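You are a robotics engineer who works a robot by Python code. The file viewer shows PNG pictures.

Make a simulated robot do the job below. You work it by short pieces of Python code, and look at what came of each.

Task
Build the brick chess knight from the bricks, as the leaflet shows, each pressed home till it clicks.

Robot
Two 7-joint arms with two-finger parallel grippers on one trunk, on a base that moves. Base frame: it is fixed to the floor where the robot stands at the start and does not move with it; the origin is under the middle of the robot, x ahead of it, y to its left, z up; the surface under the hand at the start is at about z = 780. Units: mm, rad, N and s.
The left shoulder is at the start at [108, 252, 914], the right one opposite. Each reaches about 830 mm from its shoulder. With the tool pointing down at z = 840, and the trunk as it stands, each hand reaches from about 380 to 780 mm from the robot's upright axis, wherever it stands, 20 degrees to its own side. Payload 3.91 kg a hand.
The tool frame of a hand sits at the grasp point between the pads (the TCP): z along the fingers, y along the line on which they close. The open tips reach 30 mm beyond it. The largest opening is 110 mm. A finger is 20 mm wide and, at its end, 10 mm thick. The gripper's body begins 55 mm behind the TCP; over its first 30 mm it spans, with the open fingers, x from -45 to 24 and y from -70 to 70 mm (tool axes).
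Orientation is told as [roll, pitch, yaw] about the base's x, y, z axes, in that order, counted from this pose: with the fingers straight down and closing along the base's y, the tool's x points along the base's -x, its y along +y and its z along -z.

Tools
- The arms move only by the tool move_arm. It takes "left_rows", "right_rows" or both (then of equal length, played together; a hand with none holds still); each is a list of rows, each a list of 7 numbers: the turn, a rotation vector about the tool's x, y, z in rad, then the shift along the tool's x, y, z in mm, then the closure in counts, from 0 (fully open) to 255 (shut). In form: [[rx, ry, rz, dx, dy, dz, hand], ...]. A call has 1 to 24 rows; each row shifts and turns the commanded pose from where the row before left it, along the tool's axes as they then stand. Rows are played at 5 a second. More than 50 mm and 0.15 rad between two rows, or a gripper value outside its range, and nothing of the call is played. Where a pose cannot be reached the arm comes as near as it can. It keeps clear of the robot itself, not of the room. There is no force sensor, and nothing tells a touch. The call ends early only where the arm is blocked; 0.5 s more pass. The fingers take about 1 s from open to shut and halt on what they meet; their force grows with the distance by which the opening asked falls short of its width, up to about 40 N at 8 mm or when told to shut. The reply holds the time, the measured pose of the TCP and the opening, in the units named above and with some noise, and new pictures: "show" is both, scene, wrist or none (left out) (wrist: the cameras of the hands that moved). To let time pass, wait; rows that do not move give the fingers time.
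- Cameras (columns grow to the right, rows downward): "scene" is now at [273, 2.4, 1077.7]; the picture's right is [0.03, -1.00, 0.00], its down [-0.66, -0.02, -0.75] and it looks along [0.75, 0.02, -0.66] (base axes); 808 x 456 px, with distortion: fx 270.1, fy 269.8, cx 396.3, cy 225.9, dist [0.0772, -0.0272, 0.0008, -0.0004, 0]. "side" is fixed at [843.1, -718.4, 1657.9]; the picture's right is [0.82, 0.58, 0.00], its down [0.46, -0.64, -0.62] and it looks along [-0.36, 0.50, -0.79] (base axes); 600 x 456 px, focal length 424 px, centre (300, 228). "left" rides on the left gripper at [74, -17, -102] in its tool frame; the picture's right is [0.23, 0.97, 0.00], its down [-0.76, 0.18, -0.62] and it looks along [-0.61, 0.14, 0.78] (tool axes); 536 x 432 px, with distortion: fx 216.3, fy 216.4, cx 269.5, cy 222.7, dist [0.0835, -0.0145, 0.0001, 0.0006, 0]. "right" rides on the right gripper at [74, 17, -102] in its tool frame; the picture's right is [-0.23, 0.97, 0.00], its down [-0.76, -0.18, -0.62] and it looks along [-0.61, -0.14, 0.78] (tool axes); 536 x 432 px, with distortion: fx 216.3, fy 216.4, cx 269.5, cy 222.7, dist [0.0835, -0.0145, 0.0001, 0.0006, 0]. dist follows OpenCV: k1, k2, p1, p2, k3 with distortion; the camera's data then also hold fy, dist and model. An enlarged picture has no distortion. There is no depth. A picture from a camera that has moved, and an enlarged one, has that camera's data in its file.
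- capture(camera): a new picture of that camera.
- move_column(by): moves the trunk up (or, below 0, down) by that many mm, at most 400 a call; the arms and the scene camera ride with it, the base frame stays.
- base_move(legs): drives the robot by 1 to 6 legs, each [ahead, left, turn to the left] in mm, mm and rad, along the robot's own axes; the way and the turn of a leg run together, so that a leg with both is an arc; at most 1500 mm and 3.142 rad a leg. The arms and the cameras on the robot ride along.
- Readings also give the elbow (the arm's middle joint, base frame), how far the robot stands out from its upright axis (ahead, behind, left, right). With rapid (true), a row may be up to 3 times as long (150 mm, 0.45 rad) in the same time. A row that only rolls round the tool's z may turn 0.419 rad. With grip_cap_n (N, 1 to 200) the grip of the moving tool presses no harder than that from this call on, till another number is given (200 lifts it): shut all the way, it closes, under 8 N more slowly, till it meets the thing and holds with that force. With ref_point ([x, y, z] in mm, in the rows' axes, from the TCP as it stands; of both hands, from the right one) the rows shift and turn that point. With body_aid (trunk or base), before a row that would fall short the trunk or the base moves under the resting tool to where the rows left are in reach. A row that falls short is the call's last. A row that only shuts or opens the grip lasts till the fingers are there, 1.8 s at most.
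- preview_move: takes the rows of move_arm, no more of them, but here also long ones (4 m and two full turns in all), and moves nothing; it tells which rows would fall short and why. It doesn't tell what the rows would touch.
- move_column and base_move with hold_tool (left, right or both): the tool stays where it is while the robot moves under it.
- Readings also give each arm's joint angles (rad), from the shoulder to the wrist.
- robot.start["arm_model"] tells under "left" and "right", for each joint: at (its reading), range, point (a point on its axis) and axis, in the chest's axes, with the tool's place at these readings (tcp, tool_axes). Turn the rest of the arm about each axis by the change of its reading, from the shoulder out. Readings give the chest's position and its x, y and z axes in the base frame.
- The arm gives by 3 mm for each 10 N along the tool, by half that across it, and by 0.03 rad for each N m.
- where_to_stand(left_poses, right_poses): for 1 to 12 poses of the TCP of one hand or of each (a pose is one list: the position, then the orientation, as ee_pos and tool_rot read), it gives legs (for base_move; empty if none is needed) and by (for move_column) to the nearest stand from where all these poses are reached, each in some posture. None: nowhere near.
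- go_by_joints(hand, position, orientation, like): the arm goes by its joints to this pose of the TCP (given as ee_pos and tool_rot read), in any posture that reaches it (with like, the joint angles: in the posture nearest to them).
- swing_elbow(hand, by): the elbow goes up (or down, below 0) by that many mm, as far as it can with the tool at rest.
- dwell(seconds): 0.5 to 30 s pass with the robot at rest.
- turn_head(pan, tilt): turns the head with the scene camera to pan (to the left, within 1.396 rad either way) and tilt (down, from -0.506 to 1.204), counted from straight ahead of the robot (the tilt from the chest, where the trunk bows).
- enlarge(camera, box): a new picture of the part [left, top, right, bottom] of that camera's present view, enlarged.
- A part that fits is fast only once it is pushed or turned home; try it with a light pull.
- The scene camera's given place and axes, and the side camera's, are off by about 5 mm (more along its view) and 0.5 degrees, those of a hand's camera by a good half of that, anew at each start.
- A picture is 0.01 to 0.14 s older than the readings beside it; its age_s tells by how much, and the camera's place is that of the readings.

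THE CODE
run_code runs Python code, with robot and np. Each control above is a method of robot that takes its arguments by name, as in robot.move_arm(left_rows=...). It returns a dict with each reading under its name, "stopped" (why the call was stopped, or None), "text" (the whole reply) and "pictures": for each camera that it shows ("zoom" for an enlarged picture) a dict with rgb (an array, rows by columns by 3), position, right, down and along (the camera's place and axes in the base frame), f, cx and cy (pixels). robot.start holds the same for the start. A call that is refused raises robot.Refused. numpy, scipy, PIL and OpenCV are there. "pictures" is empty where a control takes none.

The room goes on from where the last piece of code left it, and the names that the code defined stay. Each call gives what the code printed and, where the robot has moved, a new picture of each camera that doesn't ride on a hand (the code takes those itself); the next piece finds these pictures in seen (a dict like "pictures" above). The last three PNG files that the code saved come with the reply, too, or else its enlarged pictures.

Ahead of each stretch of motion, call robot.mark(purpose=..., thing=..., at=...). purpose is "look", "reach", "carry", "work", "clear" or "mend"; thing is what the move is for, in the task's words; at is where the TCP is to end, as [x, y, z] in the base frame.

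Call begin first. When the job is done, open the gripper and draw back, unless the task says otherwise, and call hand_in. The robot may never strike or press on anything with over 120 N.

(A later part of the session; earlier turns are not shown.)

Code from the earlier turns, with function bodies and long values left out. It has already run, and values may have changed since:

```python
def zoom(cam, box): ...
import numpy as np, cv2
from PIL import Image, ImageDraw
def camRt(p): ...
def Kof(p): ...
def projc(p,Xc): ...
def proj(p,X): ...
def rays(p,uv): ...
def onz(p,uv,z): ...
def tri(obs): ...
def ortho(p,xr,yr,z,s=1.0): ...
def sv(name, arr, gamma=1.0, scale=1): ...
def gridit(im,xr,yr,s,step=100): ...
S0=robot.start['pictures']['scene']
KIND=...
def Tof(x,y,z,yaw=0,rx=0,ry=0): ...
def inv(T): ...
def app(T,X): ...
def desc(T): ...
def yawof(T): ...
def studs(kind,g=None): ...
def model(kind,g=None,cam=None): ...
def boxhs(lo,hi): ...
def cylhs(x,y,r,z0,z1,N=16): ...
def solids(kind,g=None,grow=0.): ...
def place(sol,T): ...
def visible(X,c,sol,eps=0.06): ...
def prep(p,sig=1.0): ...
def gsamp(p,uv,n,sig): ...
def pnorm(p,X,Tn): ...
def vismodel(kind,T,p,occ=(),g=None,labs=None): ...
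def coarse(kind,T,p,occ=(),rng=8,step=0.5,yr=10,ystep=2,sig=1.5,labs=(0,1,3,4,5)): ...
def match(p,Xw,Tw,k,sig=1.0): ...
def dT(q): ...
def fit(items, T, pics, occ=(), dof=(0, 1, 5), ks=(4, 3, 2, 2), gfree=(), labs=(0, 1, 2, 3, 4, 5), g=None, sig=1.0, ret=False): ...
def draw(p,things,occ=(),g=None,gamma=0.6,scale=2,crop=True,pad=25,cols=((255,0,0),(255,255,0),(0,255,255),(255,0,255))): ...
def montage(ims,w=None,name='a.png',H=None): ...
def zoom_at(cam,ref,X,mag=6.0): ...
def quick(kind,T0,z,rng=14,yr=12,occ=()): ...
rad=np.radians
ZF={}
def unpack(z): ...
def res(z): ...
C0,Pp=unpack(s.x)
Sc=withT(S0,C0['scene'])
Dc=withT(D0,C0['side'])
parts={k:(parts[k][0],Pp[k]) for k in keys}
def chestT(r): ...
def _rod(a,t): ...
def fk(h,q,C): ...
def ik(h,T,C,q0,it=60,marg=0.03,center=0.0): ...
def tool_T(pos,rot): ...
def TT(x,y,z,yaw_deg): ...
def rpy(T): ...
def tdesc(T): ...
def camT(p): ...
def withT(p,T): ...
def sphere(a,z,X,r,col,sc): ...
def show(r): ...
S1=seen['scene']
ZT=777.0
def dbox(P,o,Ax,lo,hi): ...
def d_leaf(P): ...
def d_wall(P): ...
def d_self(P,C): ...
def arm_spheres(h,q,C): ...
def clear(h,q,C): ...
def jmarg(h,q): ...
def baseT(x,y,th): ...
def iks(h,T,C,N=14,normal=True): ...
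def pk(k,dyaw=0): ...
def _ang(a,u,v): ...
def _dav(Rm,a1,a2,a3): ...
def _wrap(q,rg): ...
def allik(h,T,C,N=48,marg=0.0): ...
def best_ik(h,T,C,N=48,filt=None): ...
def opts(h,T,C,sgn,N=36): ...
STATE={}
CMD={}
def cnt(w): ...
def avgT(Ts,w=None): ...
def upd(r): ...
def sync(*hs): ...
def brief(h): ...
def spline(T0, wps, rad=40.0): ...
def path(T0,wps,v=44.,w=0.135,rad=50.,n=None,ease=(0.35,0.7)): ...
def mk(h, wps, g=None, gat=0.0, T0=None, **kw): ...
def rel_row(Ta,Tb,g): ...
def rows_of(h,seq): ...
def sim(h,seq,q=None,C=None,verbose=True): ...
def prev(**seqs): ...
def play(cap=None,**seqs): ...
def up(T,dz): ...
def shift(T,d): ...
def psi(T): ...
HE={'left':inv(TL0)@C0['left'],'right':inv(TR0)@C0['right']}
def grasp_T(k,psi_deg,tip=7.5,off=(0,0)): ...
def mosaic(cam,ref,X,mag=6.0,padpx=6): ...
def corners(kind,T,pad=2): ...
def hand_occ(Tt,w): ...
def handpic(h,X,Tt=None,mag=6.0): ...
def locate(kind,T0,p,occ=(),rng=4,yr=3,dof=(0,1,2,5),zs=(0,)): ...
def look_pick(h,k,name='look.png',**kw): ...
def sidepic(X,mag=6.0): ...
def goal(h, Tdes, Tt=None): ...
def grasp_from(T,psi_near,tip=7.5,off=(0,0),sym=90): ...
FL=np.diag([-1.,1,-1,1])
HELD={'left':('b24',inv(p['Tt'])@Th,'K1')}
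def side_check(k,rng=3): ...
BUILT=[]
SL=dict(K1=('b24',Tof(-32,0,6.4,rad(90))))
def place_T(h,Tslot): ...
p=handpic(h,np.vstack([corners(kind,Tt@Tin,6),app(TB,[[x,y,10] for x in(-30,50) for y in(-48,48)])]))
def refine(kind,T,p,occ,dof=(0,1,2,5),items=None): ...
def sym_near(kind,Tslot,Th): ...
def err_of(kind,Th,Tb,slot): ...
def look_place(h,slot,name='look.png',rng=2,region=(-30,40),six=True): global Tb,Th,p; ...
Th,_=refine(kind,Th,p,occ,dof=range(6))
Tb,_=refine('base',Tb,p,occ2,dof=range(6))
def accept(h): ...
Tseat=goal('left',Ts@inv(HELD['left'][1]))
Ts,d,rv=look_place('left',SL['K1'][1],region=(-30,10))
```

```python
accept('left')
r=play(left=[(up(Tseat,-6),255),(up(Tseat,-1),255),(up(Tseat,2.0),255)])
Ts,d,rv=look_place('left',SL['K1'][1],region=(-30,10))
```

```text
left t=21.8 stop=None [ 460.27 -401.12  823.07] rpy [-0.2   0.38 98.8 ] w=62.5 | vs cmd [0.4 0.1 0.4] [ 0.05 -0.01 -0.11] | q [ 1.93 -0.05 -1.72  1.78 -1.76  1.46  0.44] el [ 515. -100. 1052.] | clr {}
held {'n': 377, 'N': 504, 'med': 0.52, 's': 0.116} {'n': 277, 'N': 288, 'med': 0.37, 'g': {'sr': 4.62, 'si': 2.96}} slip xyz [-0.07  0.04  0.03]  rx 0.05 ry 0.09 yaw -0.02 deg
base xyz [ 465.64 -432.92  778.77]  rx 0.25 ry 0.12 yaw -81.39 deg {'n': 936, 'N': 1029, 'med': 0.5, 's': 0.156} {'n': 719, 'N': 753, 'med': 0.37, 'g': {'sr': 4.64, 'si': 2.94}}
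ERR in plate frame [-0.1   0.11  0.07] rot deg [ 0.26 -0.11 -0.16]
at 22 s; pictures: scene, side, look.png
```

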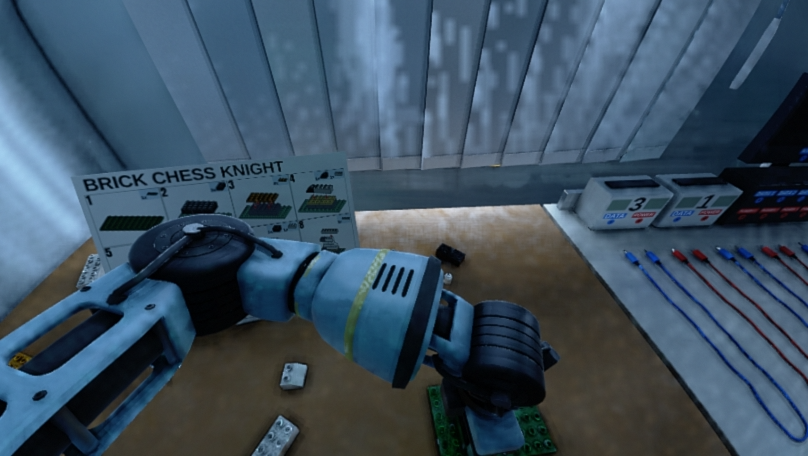

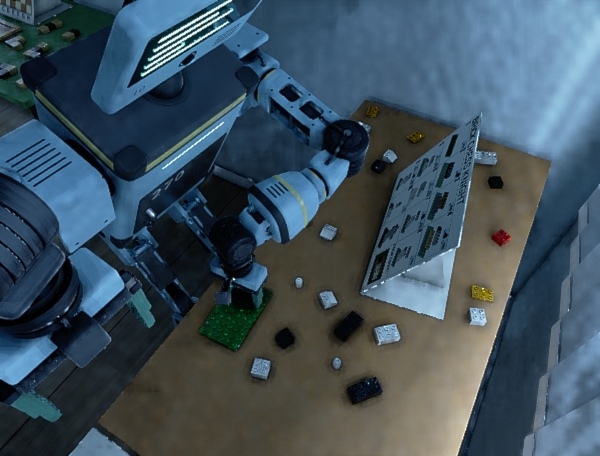

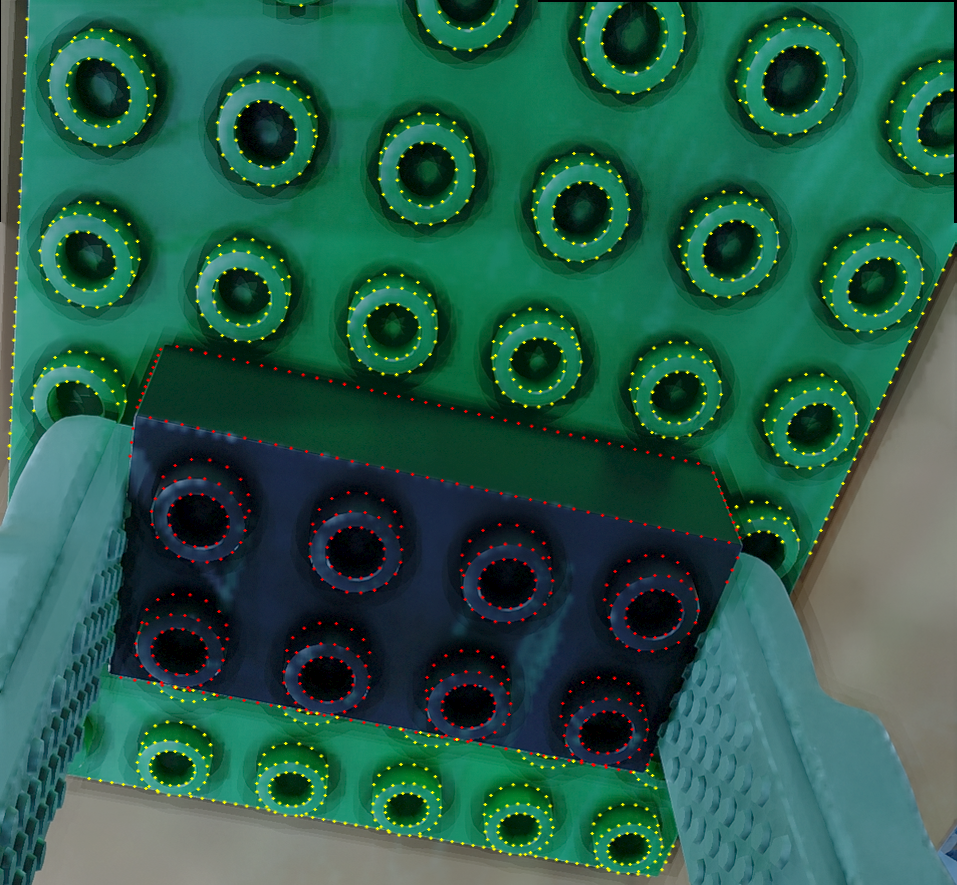

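```python
BUILT.append(('b24',SL['K1'][1],'K1')); parts.pop('K1')
Ty,z=side_check('Y3',rng=6); parts['Y3']=('p23',Ty)
Image.fromarray(draw(z,[parts['Y3']],scale=2)).save('look.png')
T0=up(Tseat,-0.3)
Tg=grasp_T('Y3',np.degrees(yawof(Ty)),tip=2)
pre=[(T0,255),(T0,cnt(76))]
s2=[(T,cnt(76) if t<1.0 else cnt(46)) for T,t in zip(*path(T0,[up(T0,75),TT(500,-150,895,98),TT(490,150,895,102),TT(370,360,880,106),up(Tg,25)],rad=70))]
seq=pre+s2
Q=sim('left',seq); 
for q in Q[::3]: print(q,np.round(fk('left',q,STATE['C'])[1][3]))
prev(left=seq)
```

```text
side Y3 xyz [353.3  389.39 777.  ]  rx 0.00 ry 0.00 yaw 107.64 deg {'n': 395, 'N': 418, 'med': 0.42, 'g': {}, 's': 0.169} moved [-0.2  0.4  0. ]
 sim left rows 25 err 0.0 jm 0.17 {'leaf': 101, 'wall': 20, 'table': 180, 'self': 101} q [ 2.04  1.99 -1.8   1.65 -1.58  1.31 -1.6 ] el [  83.  263. 1104.]
[ 1.93 -0.05 -1.73  1.79 -1.76  1.46  0.44] [ 518.  -99. 1050.]
[ 1.99 -0.04 -1.65  1.82 -1.68  1.52  0.45] [ 522.  -97. 1074.]
[ 2.04  0.32 -1.6   2.11 -1.63  1.55  0.37] [ 518.   21. 1093.]
[ 2.05  0.74 -1.61  2.28 -1.63  1.54  0.12] [ 459.  148. 1097.]
[ 2.06  1.17 -1.62  2.34 -1.63  1.52 -0.23] [ 351.  241. 1101.]
[ 2.06  1.52 -1.63  2.23 -1.62  1.51 -0.65] [ 241.  278. 1104.]
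[ 2.06  1.79 -1.63  2.08 -1.61  1.49 -1.04] [ 150.  279. 1106.]
[ 2.05  1.98 -1.66  1.86 -1.59  1.45 -1.41] [  88.  265. 1107.]
[ 2.04  1.99 -1.8   1.65 -1.58  1.31 -1.6 ] [  83.  263. 1104.]
 preview: every row is in reach
at 22 s; pictures: scene, side, look.png
```

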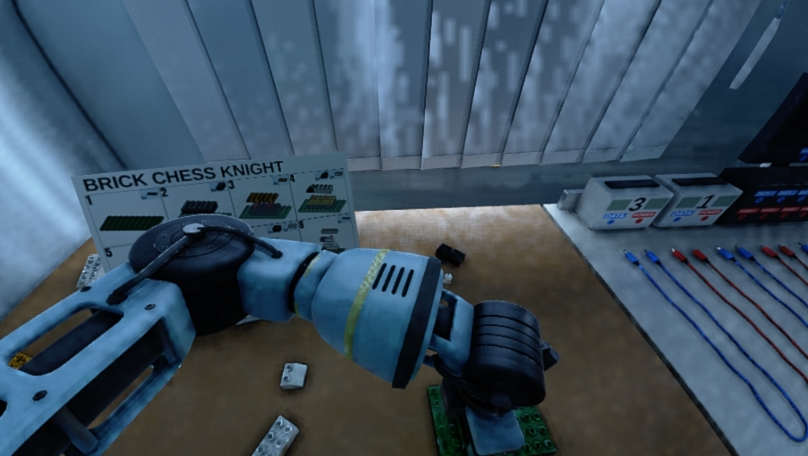

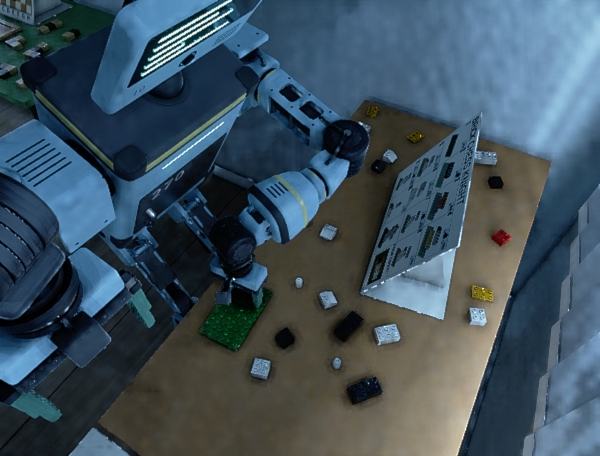

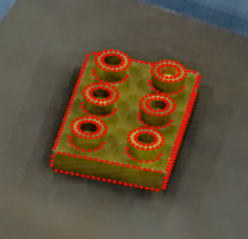

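```python
DSC=inv(camT(S0))@C0['scene']
def scenecal(p): return withT(p,camT(p)@DSC)
S2=scenecal(seen['scene']); S1c=scenecal(S1)
z=robot.enlarge(camera='scene',box=[0,0,200,200])['pictures']['zoom']; ZC=scenecal(z); sv('a.png',z['rgb'],0.7,1.5)
print(S2['position'],S1c['position'])
# plane sweep of the wall texture between the first two scene pictures and the side picture
def wallimg(p,off,xr=(450,950),zr=(820,1100)):
    X,Z=np.meshgrid(np.arange(*xr,2.),np.arange(zr[1],zr[0],-2.)); P=np.stack([X.ravel(),444+off+0.085*(X.ravel()-330),Z.ravel()],1)
    uv=proj(p,P); a=cv2.remap(p['rgb'].astype(np.float32).mean(2),uv[:,0].reshape(X.shape).astype(np.float32),uv[:,1].reshape(X.shape).astype(np.float32),cv2.INTER_LINEAR)
    a=np.log(a+5); return cv2.GaussianBlur(a,(0,0),1.5)-cv2.GaussianBlur(a,(0,0),10)
for nm,(pa,pb,xr,zr) in dict(s0_side=(Sc,Dc,(500,900),(810,960)),s1_side=(S1c,Dc,(400,900),(810,1000)),s0_s1=(Sc,S1c,(520,900),(810,1050))).items():
    cc=[(o,np.corrcoef(wallimg(pa,o,xr,zr).ravel(),wallimg(pb,o,xr,zr).ravel())[0,1]) for o in range(-20,80,4)]
    print(nm,' '.join('%d:%.2f'%c for c in cc))
montage([np.clip(128+1500*wallimg(q,18,(400,950),(790,1050)),0,255).astype(np.uint8)[...,None].repeat(3,2) for q in(Sc,S1c,Dc)],w=1,name='b.png',H=300)
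```

```text
[ 337.17 -301.73 1276.41] [ 216.36    3.38 1277.21]
s0_side -20:0.02 -16:0.01 -12:-0.01 -8:-0.02 -4:-0.03 0:-0.03 4:-0.02 8:-0.01 12:0.00 16:0.01 20:0.02 24:0.03 28:0.03 32:0.03 36:0.02 40:0.01 44:0.00 48:-0.00 52:-0.01 56:-0.01 60:-0.01 64:-0.01 68:-0.01 72:-0.02 76:-0.02
s1_side -20:0.30 -16:0.23 -12:0.18 -8:0.12 -4:0.06 0:0.01 4:-0.01 8:-0.00 12:0.04 16:0.09 20:0.15 24:0.19 28:0.14 32:0.09 36:0.06 40:0.04 44:0.04 48:0.03 52:0.03 56:0.02 60:0.01 64:-0.00 68:-0.01 72:-0.01 76:-0.00
s0_s1 -20:0.09 -16:0.10 -12:0.10 -8:0.10 -4:0.09 0:0.08 4:0.06 8:0.04 12:0.02 16:0.01 20:0.00 24:-0.01 28:-0.03 32:-0.04 36:-0.05 40:-0.05 44:-0.06 48:-0.06 52:-0.06 56:-0.05 60:-0.05 64:-0.05 68:-0.05 72:-0.06 76:-0.06
at 22 s; pictures: a.png, b.png
```

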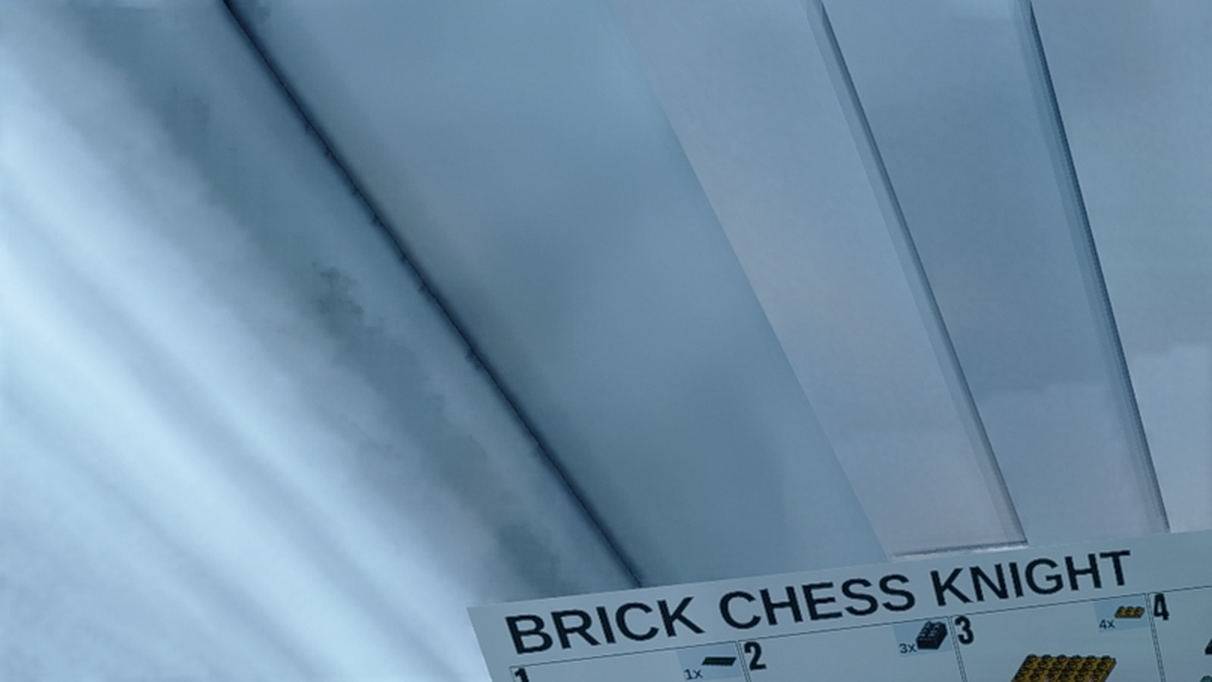

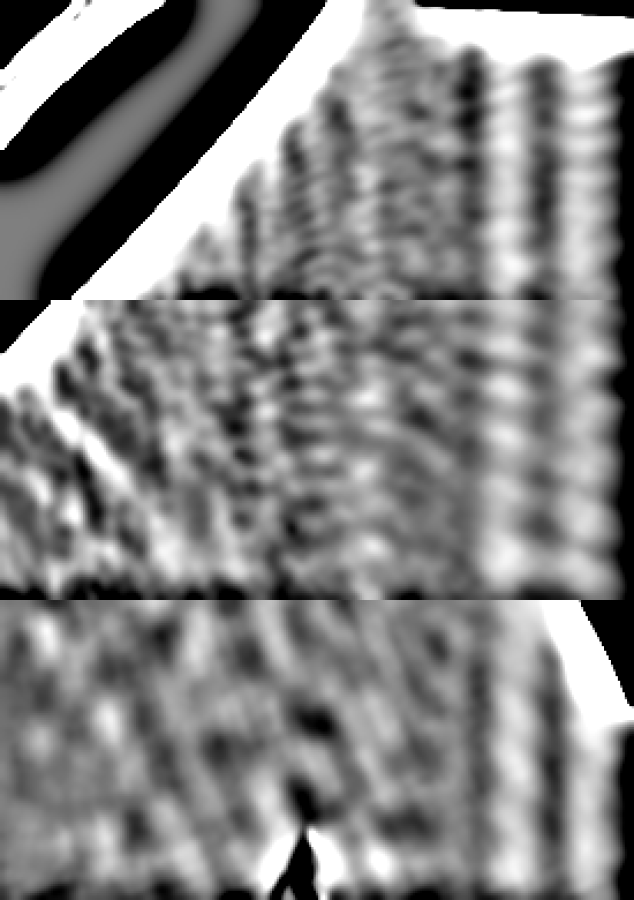

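```python
robot.mark(purpose='clear',thing='first black 2x4 brick',at=[460,-401,865])
seq=[(T0,255),(T0,cnt(76))]+[(T,cnt(76)) for T in path(T0,[up(T0,45)],v=25,ease=(0.5,))[0]]
r=play(left=seq)
robot.mark(purpose='reach',thing='yellow 2x3 plate by the wall',at=[353,389,809])
seq=mk('left',[TT(500,-150,890,98),TT(490,150,890,102),TT(375,350,870,106),up(Tg,25)],g=cnt(46),rad=70)
sim('left',seq)
r=play(left=seq)
Tk,p=look_pick('left','Y3')
Tb,z=side_check('BASE')
```

```text
left t=23.3 stop=None [ 461.43 -400.48  865.38] rpy [-0.27  0.37 98.77] w=76.3 | vs cmd [-0.1 -1.2  0.8] [ 0.12 -0.01 -0.08] | q [ 1.99 -0.04 -1.65  1.82 -1.69  1.52  0.45] el [ 522.  -98. 1074.] | clr {}
 sim left rows 21 err 0.0 jm 0.17 {'leaf': 99, 'wall': 20, 'table': 193, 'self': 111} q [ 2.06  1.99 -1.8   1.65 -1.58  1.31 -1.6 ] el [  83.  263. 1102.]
left t=28.0 stop=None [352.73 389.1  832.84] rpy [ -0.11  -0.03 107.59] w=46.1 | vs cmd [0.1 0.6 1.2] [ 0.11 -0.03  0.05] | q [ 2.06  1.99 -1.81  1.66 -1.58  1.31 -1.6 ] el [  79.  262. 1101.] | clr {'wall': 20}
Y3 xyz [351.63 391.71 777.91]  rx 0.00 ry 0.00 yaw 107.64 deg {'n': 377, 'N': 426, 'med': 0.39, 's': 0.159} | moved [-1.7  2.3  0.9]
side BASE xyz [ 466.21 -435.87  776.94]  rx 0.05 ry 0.06 yaw -81.46 deg {'n': 2496, 'N': 3187, 'med': 0.29, 'g': {}, 's': 0.155} moved [ 0.2 -2.2 -0. ]
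at 28 s; pictures: scene, side, look.png
```

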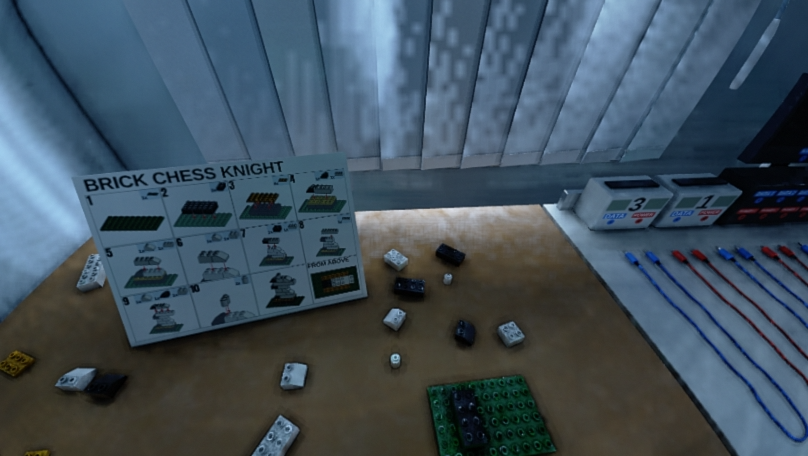

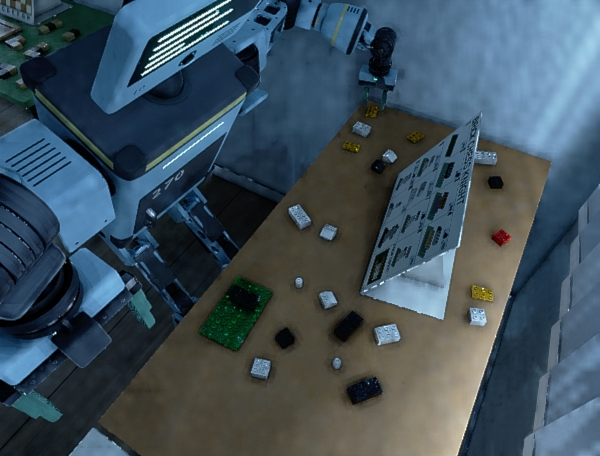

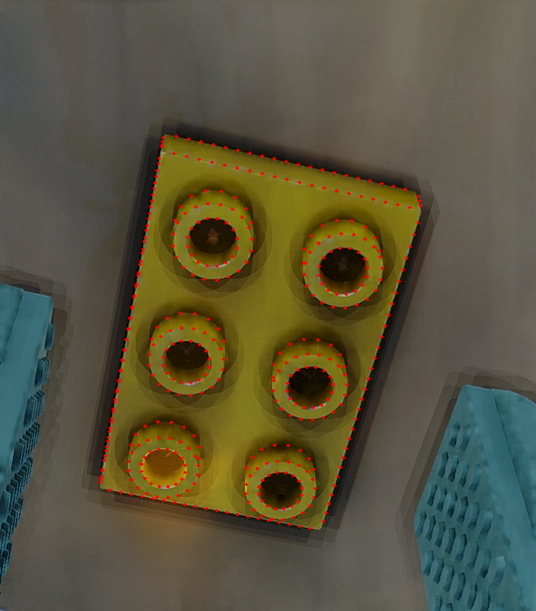

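```python
parts['Y3']=('p23',Tk); PICKREF={'left':(p['Tt'].copy(),Tk.copy())}
parts['BASE']=('base',Tof(Tb[0,3],Tb[1,3],ZT,yawof(Tb)))
for k in('K2','K3'): side_check(k)
C=STATE['C']; Tj=TT(730,-500,950,145)
cands=[q for q in allik('right',Tj,C,72,0.15) if q[1]<1.4 and q[5]<0]
q0=STATE['rightq']
for q in cands: print(q,np.round(fk('right',q,C)[1][3]))
qj=min(cands,key=lambda q:abs(q[2]+1.75))
for s in np.linspace(0,1,11):
    q=q0+(qj-q0)*s; F,P,A=fk('right',q,C); print(tdesc(F),np.round(P[3]),{k:int(v) for k,v in clear('right',q,C).items()})
Tg3=grasp_T('K3',145.1)
seq=mk('right',[TT(780,-435,880,145),up(Tg3,28)],T0=Tj,g=cnt(80))
Q=sim('right',seq,q=qj)
```

```text
side K2 xyz [ 693.04 -322.37  777.  ]  rx 0.00 ry 0.00 yaw 82.52 deg {'n': 525, 'N': 570, 'med': 0.25, 'g': {}, 's': 0.153} moved [ 0. -0.  0.]
side K3 xyz [ 791.04 -423.45  777.  ]  rx 0.00 ry 0.00 yaw 55.12 deg {'n': 539, 'N': 570, 'med': 0.33, 'g': {}, 's': 0.173} moved [-0.1 -0.   0. ]
[ 2.43  0.45 -2.08  1.31  1.97 -1.34 -1.81] [ 486. -679. 1200.]
[ 2.38  0.48 -1.98  1.31  1.9  -1.39 -1.79] [ 488. -685. 1187.]
[ 2.33  0.5  -1.89  1.31  1.83 -1.44 -1.77] [ 489. -690. 1173.]
[ 2.27  0.51 -1.79  1.31  1.76 -1.49 -1.76] [ 490. -693. 1158.]
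[ 2.21  0.52 -1.69  1.31  1.69 -1.55 -1.75] [ 491. -696. 1143.]
[ 2.15  0.52 -1.59  1.31  1.63 -1.6  -1.74] [ 492. -696. 1129.]
[ 2.09  0.52 -1.49  1.31  1.56 -1.66 -1.74] [ 493. -696. 1114.]
[ 2.04  0.51 -1.39  1.31  1.49 -1.71 -1.74] [ 494. -694. 1099.]
[ 1.98  0.5  -1.29  1.31  1.42 -1.77 -1.75] [ 494. -691. 1084.]
[ 1.92  0.48 -1.2   1.31  1.35 -1.82 -1.76] [ 495. -687. 1070.]
[ 2.57  0.36 -2.34  1.31  2.2  -1.19 -1.89] [ 481. -655. 1237.]
[ 2.52  0.4  -2.26  1.31  2.12 -1.24 -1.86] [ 483. -664. 1226.]
[ 2.48  0.43 -2.17  1.31  2.05 -1.29 -1.83] [ 485. -672. 1213.]
[ 577.17 -702.04 1246.34] rpy [ 0.01 -0.01 -0.2 ] [ 292. -772. 1341.] {'leaf': 558, 'wall': 512, 'table': 556, 'self': 251}
[ 543.99 -804.69 1227.87] rpy [ 5.61 -4.7  -1.1 ] [ 239. -819. 1307.] {'leaf': 621, 'wall': 566, 'table': 523, 'self': 299}
[ 515.36 -876.79 1174.89] rpy [12.1  -8.5   1.05] [ 205. -855. 1255.] {'leaf': 634, 'wall': 607, 'table': 478, 'self': 321}
[ 506.73 -909.66 1099.69] rpy [ 18.45 -12.49   6.84] [ 194. -879. 1192.] {'leaf': 639, 'wall': 621, 'table': 403, 'self': 342}
[ 523.81 -901.08 1020.84] rpy [ 23.27 -17.54  16.63] [ 208. -889. 1131.] {'leaf': 635, 'wall': 604, 'table': 326, 'self': 351}
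[ 561.72 -855.63  955.79] rpy [ 24.81 -23.64  30.84] [ 246. -884. 1081.] {'leaf': 624, 'wall': 555, 'table': 261, 'self': 347}
[ 608.75 -783.59  914.88] rpy [ 21.33 -29.26  50.18] [ 300. -866. 1050.] {'leaf': 588, 'wall': 485, 'table': 221, 'self': 330}
[ 652.68 -698.77  899.29] rpy [ 12.64 -31.29  74.56] [ 361. -836. 1044.] {'leaf': 492, 'wall': 420, 'table': 208, 'self': 308}
[ 686.44 -615.74  903.61] rpy [  2.65 -26.63 100.74] [ 418. -796. 1062.] {'leaf': 400, 'wall': 373, 'table': 227, 'self': 282}
[ 710.37 -546.86  921.28] rpy [ -2.66 -15.19 124.37] [ 464. -747. 1103.] {'leaf': 309, 'wall': 348, 'table': 264, 'self': 249}
[ 730.06 -499.92  949.99] rpy [  0.  -0. 145.] [ 490. -693. 1158.] {'leaf': 239, 'wall': 311, 'table': 305, 'self': 216}
 sim right rows 6 err 0.0 jm 0.52 {'leaf': 162, 'wall': 244, 'table': 201, 'self': 166} q [ 2.04  0.12 -1.81  0.72  1.73 -1.38 -1.94] el [ 523. -567. 1087.]
at 28 s; pictures: 271_zoom.png, 273_zoom.png
```

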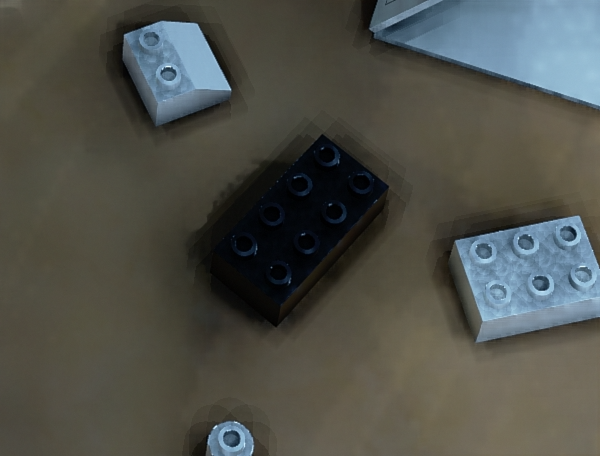

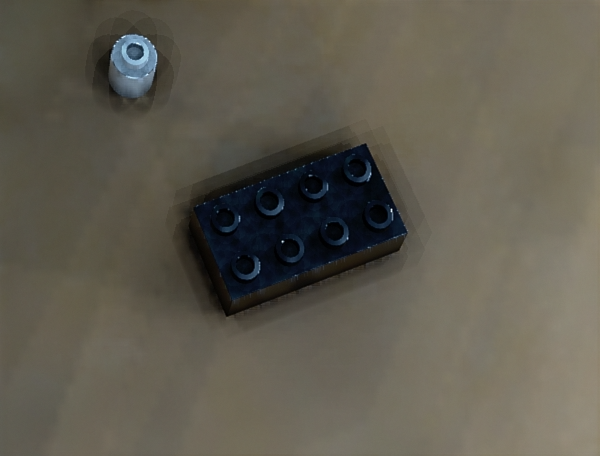

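```python
robot.mark(purpose='reach',thing='second black 2x4 brick',at=[791,-423,815])
Tj=TT(730,-500,980,145)
cands=[q for q in allik('right',Tj,C,72,0.15) if q[1]<1.4 and q[5]<0]; qj=min(cands,key=lambda q:abs(q[2]+1.75)); print(qj)
try:
    r=robot.go_by_joints(hand='right',position=[730,-500,980],orientation=[0,0,float(rad(145))],like=[float(v) for v in qj]); upd(r); print(r['text'])
    CMD['right']=Tj.copy(); brief('right')
except robot.Refused as e: print('REFUSED',e)
```

```text
[ 2.33  0.5  -1.8   1.3   1.81 -1.53 -1.77]
t: 33.9
left_ee_pos: [352.2, 388.7, 834.3]
left_tool_rot: [-0.002, -0.003, 1.878]
left_gripper_width: 46.1
left_joint angles: [2.061, 1.995, -1.815, 1.658, -1.587, 1.307, -1.595]
left_elbow: [81.0, 265.0, 1102.9]
right_ee_pos: [730.7, -500.1, 981.2]
right_tool_rot: [-0.004, 0.0, 2.53]
right_gripper_width: 110.0
right_joint angles: [2.271, 0.51, -1.702, 1.295, 1.742, -1.576, -1.759]
right_elbow: [487.4, -695.0, 1160.8]
trunk travel left (down, up): [-372.0, 142.0]
robot x, y, heading: [120.5, -302.4, -0.006]
stands out: [685.0, 300.0, 741.0, 461.0]
chest position: [172.4, -303.8, 1117.6]
chest axes: [[0.8733, -0.0027, -0.4872], [0.0031, 1.0, 0.0], [0.4872, -0.0016, 0.8733]]
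head pan, tilt: [0.028, 0.717]
right t=33.9 stop=None [ 730.48 -499.84  980.78] rpy [ -0.25   0.   144.97] w=110.0 | vs cmd [ 0.3 -0.4 -0.8] [0.25 0.   0.03] | q [ 2.27  0.51 -1.7   1.29  1.74 -1.58 -1.76] el [ 487. -695. 1161.] | clr {}
at 34 s; pictures: scene, side
```

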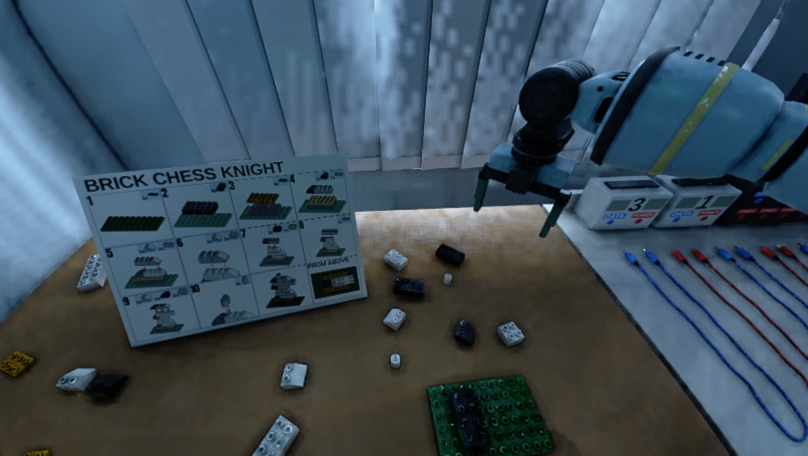

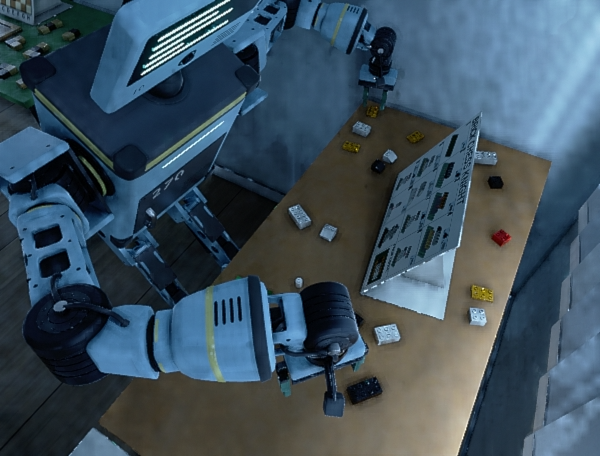

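```python
def good(info,frac=0.55,med=1.1): return info['n']>frac*info['N'] and info['med']<med
def look_pick(h,k,name='look.png',**kw):
    kind,T0=parts[k]; p=handpic(h,corners(kind,T0,8)); occ=hand_occ(p['Tt'],p['w'])
    T,info=locate(kind,T0,p,occ,zs=(-2,0,2),rng=5,**kw); print(k,desc(T),info,'| moved',np.round(T[:3,3]-T0[:3,3],1))
    Image.fromarray(draw(p,[(kind,T)],occ,scale=1,pad=100)).save(name)
    p['ok']=good(info); PICKS.append((h,k,p['Tt'].copy(),T.copy(),T0.copy()))
    return T,p
PICKS=[]
def measure_held(h,k,kind,T0,name='held.png'):
    p=handpic(h,corners(kind,T0,8)); occ=hand_occ(p['Tt'],p['w'])
    Th,info=locate(kind,T0,p,occ,rng=4,zs=(-1,0,1))
    if len(studs(kind))>=4: Th,i2=refine(kind,Th,p,occ)
    print('held',info,'in tool',desc(inv(p['Tt']@FL)@Th))
    Image.fromarray(draw(p,[(kind,Th)],occ,scale=1,pad=100)).save(name)
    HELD[h]=(kind,inv(p['Tt'])@Th,k); return good(info,0.45)
def grip(h,k,Tk,tip=8.0,off=(0,0),cap=None,psi_fix=None):
    kind=parts[k][0]; Td=grasp_from(Tk,psi(STATE[h]),tip=tip,off=off)
    if psi_fix is not None: Td=TT(*Td[:3,3],psi_fix)
    Tc=goal(h,Td); seq=mk(h,[up(Tc,12),Tc],v=13,rad=6,ease=(0.7,))+[(Tc,255)]
    r=play(cap=cap,**{h:seq}); return measure_held(h,k,kind,Tk)
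seq=mk('right',[TT(780,-435,880,145),up(Tg3,28)],g=cnt(80))
r=play(right=seq)
Tk,p=look_pick('right','K3')
if p['ok']: grip('right','K3',Tk)
```

```text
right t=35.5 stop=None [ 790.66 -422.53  841.55] rpy [ -0.14  -0.11 145.05] w=80.2 | vs cmd [-0.9 -0.5  0.9] [ 0.14 -0.11  0.05] | q [ 2.    0.12 -1.73  0.71  1.65 -1.41 -1.94] el [ 523. -567. 1080.] | clr {}
K3 xyz [ 791.66 -420.04  778.03]  rx 0.00 ry 0.00 yaw 55.03 deg {'n': 451, 'N': 537, 'med': 0.42, 's': 0.135} | moved [0.6 3.4 1. ]
right t=37.5 stop=None [ 791.77 -420.16  816.19] rpy [  0.16   0.3  145.05] w=62.4 | vs cmd [-0.8 -0.5  0.8] [-0.02  0.19  0.04] | q [ 1.96  0.09 -1.73  0.65  1.62 -1.38 -1.96] el [ 521. -556. 1065.] | clr {}
held {'n': 419, 'N': 520, 'med': 0.44, 's': 0.124} in tool xyz [ -0.31  -1.67 -38.33]  rx 0.30 ry -0.16 yaw -90.05 deg
at 38 s; pictures: scene, side, look.png, held.png
```

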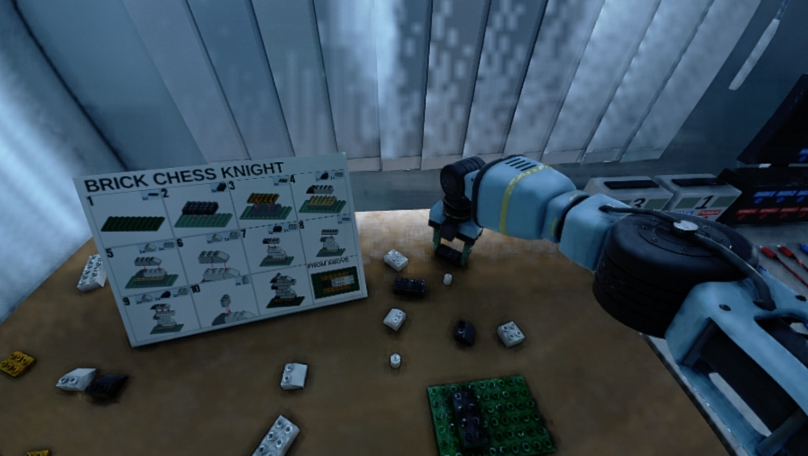

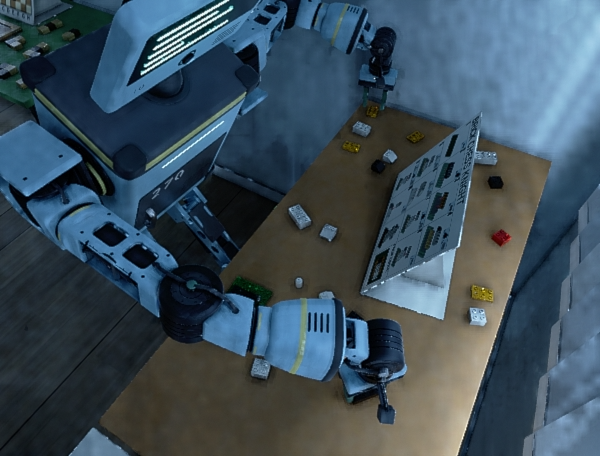

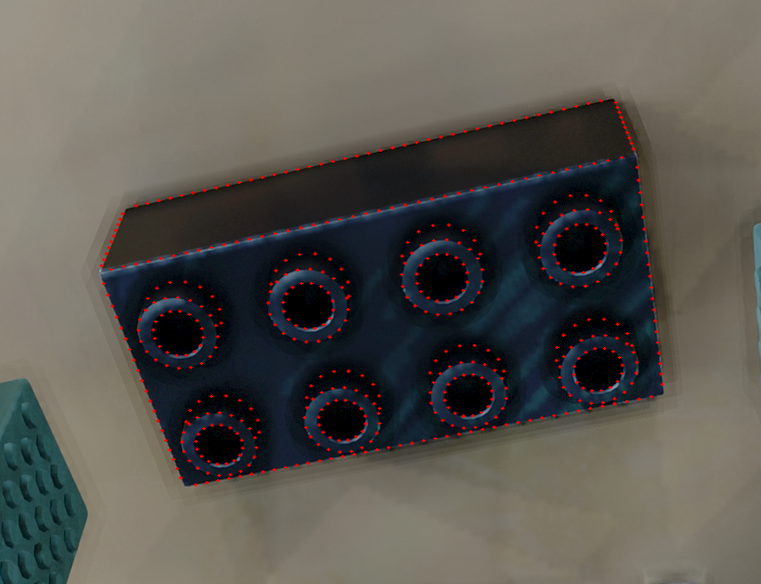

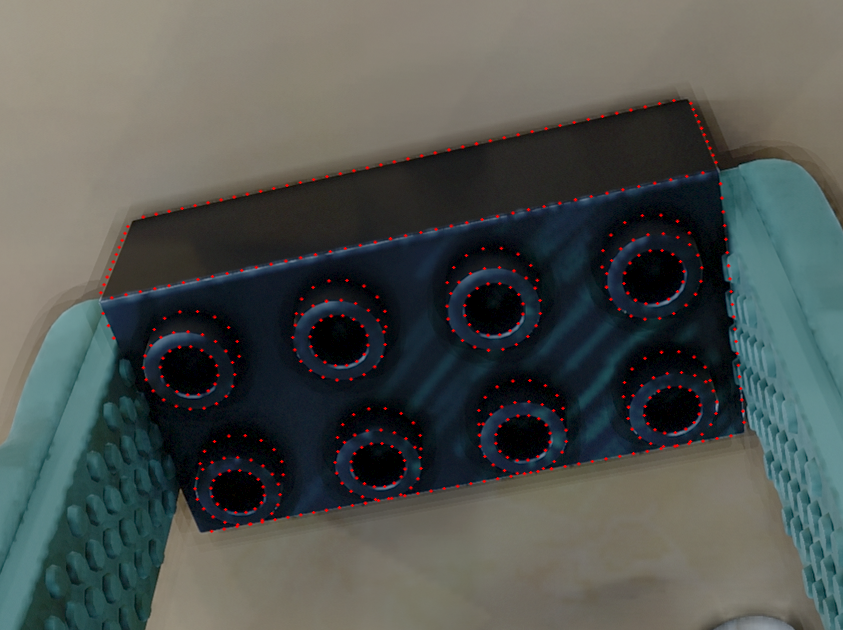

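```python
def rebase(h,dxyz):
    HE[h]=HE[h].copy(); HE[h][:3,3]+=dxyz
    if h in HELD and HELD[h] is not None:
        k,Tin,n=HELD[h]; Tin=Tin.copy(); Tin[:3,3]+=dxyz; HELD[h]=(k,Tin,n)
HE0={h:HE[h].copy() for h in HE}
rebase('right',np.array([0,1.67,0])); rebase('left',np.array([0,0.39,0]))
ims=[]
for h,w in(('left',109.6),('right',110.0)):
    for s in(-1,1):
        z=withT(ZF[h,s],HE[h])
        out=[]; a=cv2.resize(((z['rgb']/255.)**0.6*255).astype(np.uint8),None,fx=1.5,fy=1.5)
        for nm,X,tn,dv in(('tip z',[[x,s*w/2,30] for x in np.linspace(-7,7,15)],[1,0,0],[0,0,1]),('back x',[[-10,s*w/2,zz] for zz in np.linspace(5,26,15)],[0,0,1],[1,0,0]),('front tip z',[[10,s*(w/2+y),30] for y in np.linspace(1,4.5,10)],[0,1,0],[0,0,1])):
            X=np.array(X,float); Tn=np.tile(tn,(len(X),1)).astype(float); m,n,wt=match(z,X,Tn,14,1.0)
            u0=proj(z,X); u1=proj(z,X+np.array(dv)); dd=((m-u0)*n).sum(1)/((u1-u0)*n).sum(1); out.append('%s %.2f(%.2f)'%(nm,np.median(dd),np.std(dd)))
            for q in m*1.5: cv2.circle(a,tuple(np.round(q).astype(int)),1,(255,0,0),-1)
        print(h,s,out); ims.append(a)
montage(ims,w=2,name='fing.png')
```

```text
left -1 ['tip z -0.72(1.27)', 'back x 0.68(0.77)', 'front tip z -1.47(0.26)']
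left 1 ['tip z 0.72(0.03)', 'back x -0.22(0.42)', 'front tip z -1.52(0.25)']
right -1 ['tip z 0.04(0.03)', 'back x 1.98(0.04)', 'front tip z 2.29(0.17)']
right 1 ['tip z -3.78(1.78)', 'back x 2.81(0.11)', 'front tip z 1.88(0.14)']
at 38 s; pictures: fing.png
```

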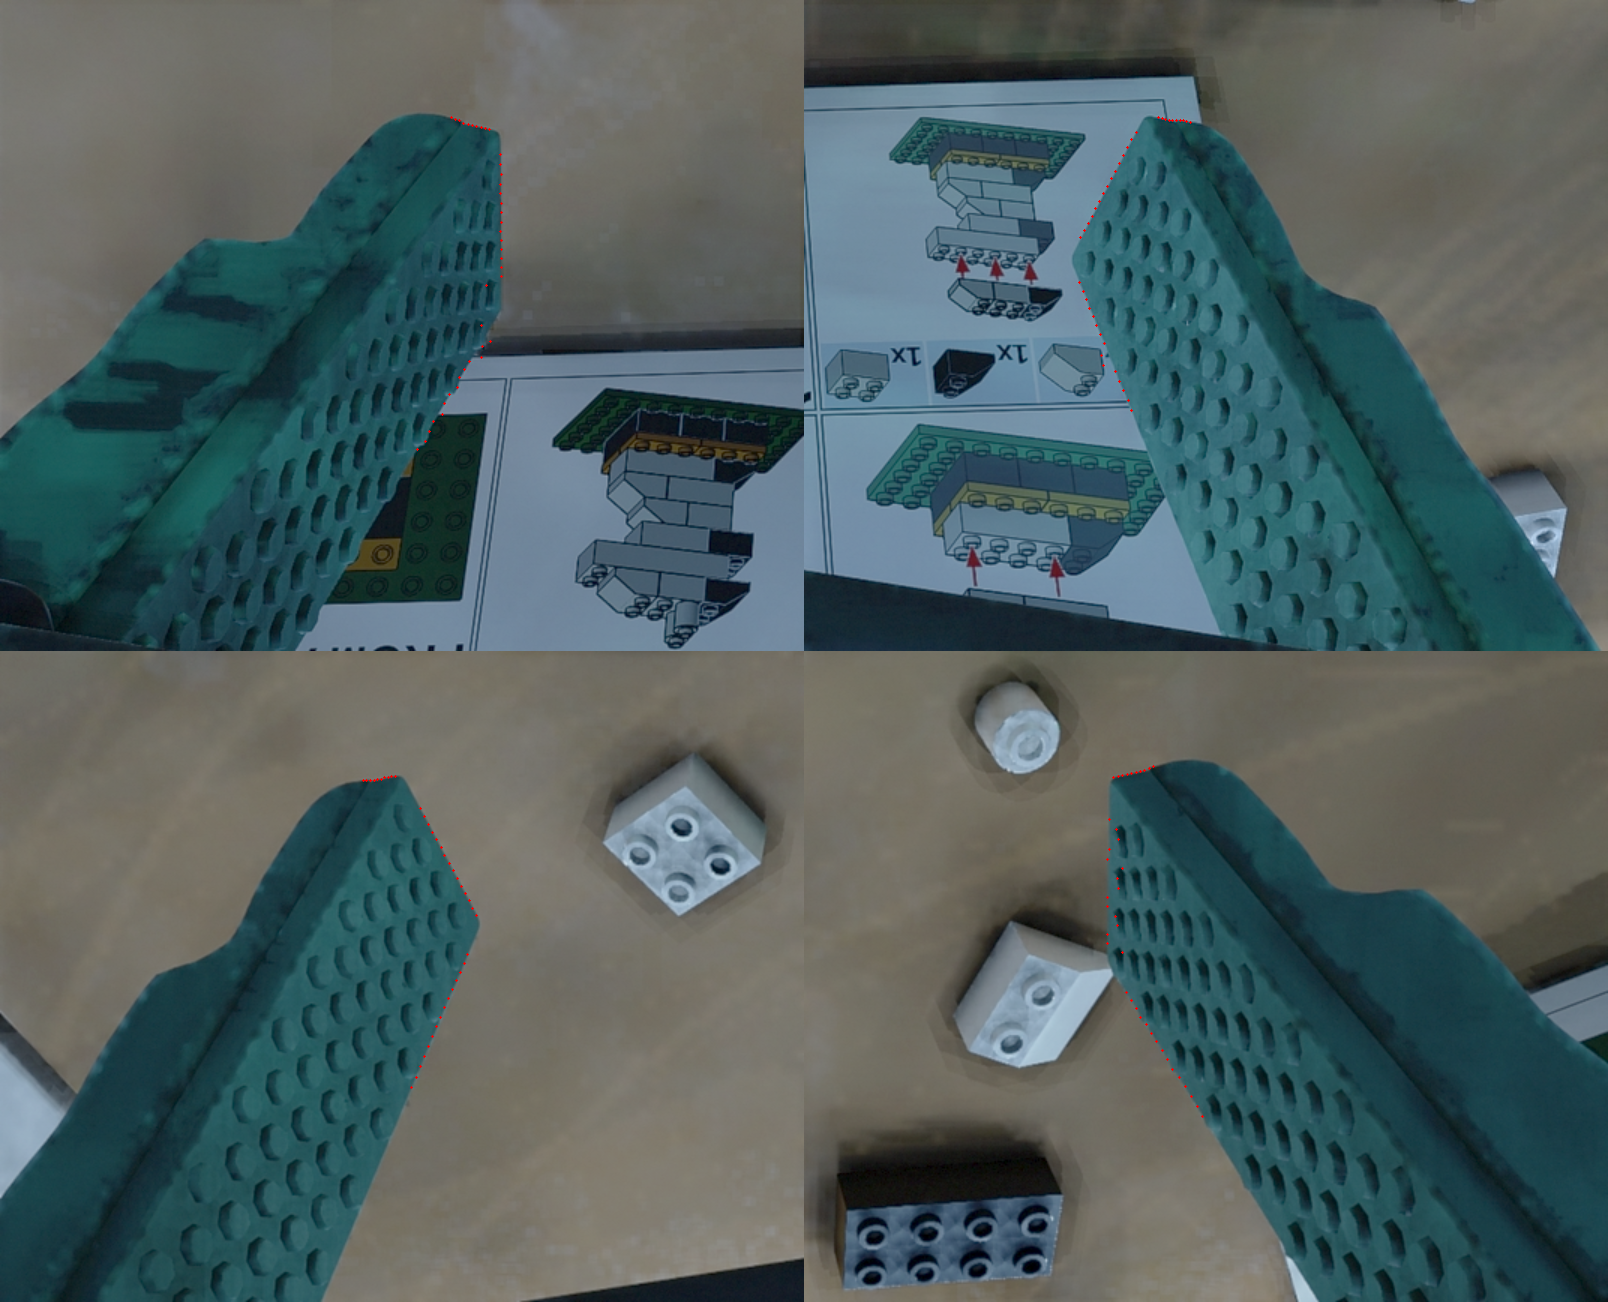

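```python
rebase('left',np.array([0.8,0,-0.9])); rebase('right',np.array([-1.5,0,-0.3]))
WOFF=np.array([-1.0,0.8,1.2])   # side-camera map -> hand readings
SL['K3']=('b24',Tof(0,0,6.3,rad(90))); SL['K2']=('b24',Tof(32,0,6.3,rad(90)))
def hover_pose(h,slot,ps,dz=10.,doff=(0,0)):
    kind,Tin,_=HELD[h]; TB=parts['BASE'][1]; Ts=TB@Tof(doff[0],doff[1],dz)@slot
    best=min((Ts@Tof(0,0,0,a)@inv(Tin) for a in((0,) if kind=='slope' else np.arange(4)*np.pi/2 if KIND[kind][0]==KIND[kind][1] else (0,np.pi))),key=lambda T:abs((psi(T)-ps+180)%360-180))
    if kind=='round':
        T=TT(0,0,0,ps); T[:3,3]=Ts[:3,3]-T[:3,:3]@Tin[:3,3]; return T
    return TT(*best[:3,3],psi(best))
parts['BASE']=('base',shift(parts['BASE'][1],WOFF))
h='right'; Tp=hover_pose(h,SL['K3'][1],98,dz=10,doff=(4,0)); print(tdesc(Tp))
T0=CMD[h]; Tv=hover_pose(h,SL['K3'][1],98,dz=55,doff=(12,8))
seq=mk(h,[shift(T0,[-6,0,62]),Tv,Tp],rad=40)
sim(h,seq)
robot.mark(purpose='carry',thing='second black 2x4 brick',at=[float(v) for v in np.round(hover_pose(h,SL['K3'][1],98,0)[:3,3])])
r=play(right=seq)
Ts,d,rv=look_place(h,SL['K3'][1],region=(0,50),rng=3)
```

```text
[ 466.06 -439.98  832.53] rpy [ 0.    0.   98.58]
 sim right rows 12 err 0.0 jm 0.19 {'leaf': 156, 'wall': 244, 'table': 190, 'self': 124} q [ 2.06  0.67 -1.86  2.32  1.35 -1.36 -0.05] el [ 467. -740. 1093.]
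right t=40.3 stop=None [ 465.72 -439.42  833.06] rpy [-0.01 -0.26 98.62] w=62.4 | vs cmd [-0.6  0.3 -0.5] [ 0.01 -0.26 -0.04] | q [ 2.11  0.66 -1.92  2.32  1.36 -1.31 -0.04] el [ 471. -739. 1105.] | clr {}
held {'n': 403, 'N': 503, 'med': 0.55, 's': 0.131} {'n': 266, 'N': 288, 'med': 0.36, 'g': {'sr': 4.62, 'si': 2.98}} slip xyz [ 0.05  0.14 -0.05]  rx 0.19 ry -0.05 yaw 0.00 deg
base xyz [ 466.05 -432.93  779.21]  rx -0.06 ry 0.13 yaw -81.54 deg {'n': 876, 'N': 969, 'med': 0.51, 's': 0.16} {'n': 684, 'N': 719, 'med': 0.38, 'g': {'sr': 4.64, 'si': 2.95}}
ERR in plate frame [ 4.84 -1.25  9.49] rot deg [0.28 0.62 0.12]
at 40 s; pictures: scene, side, look.png
```

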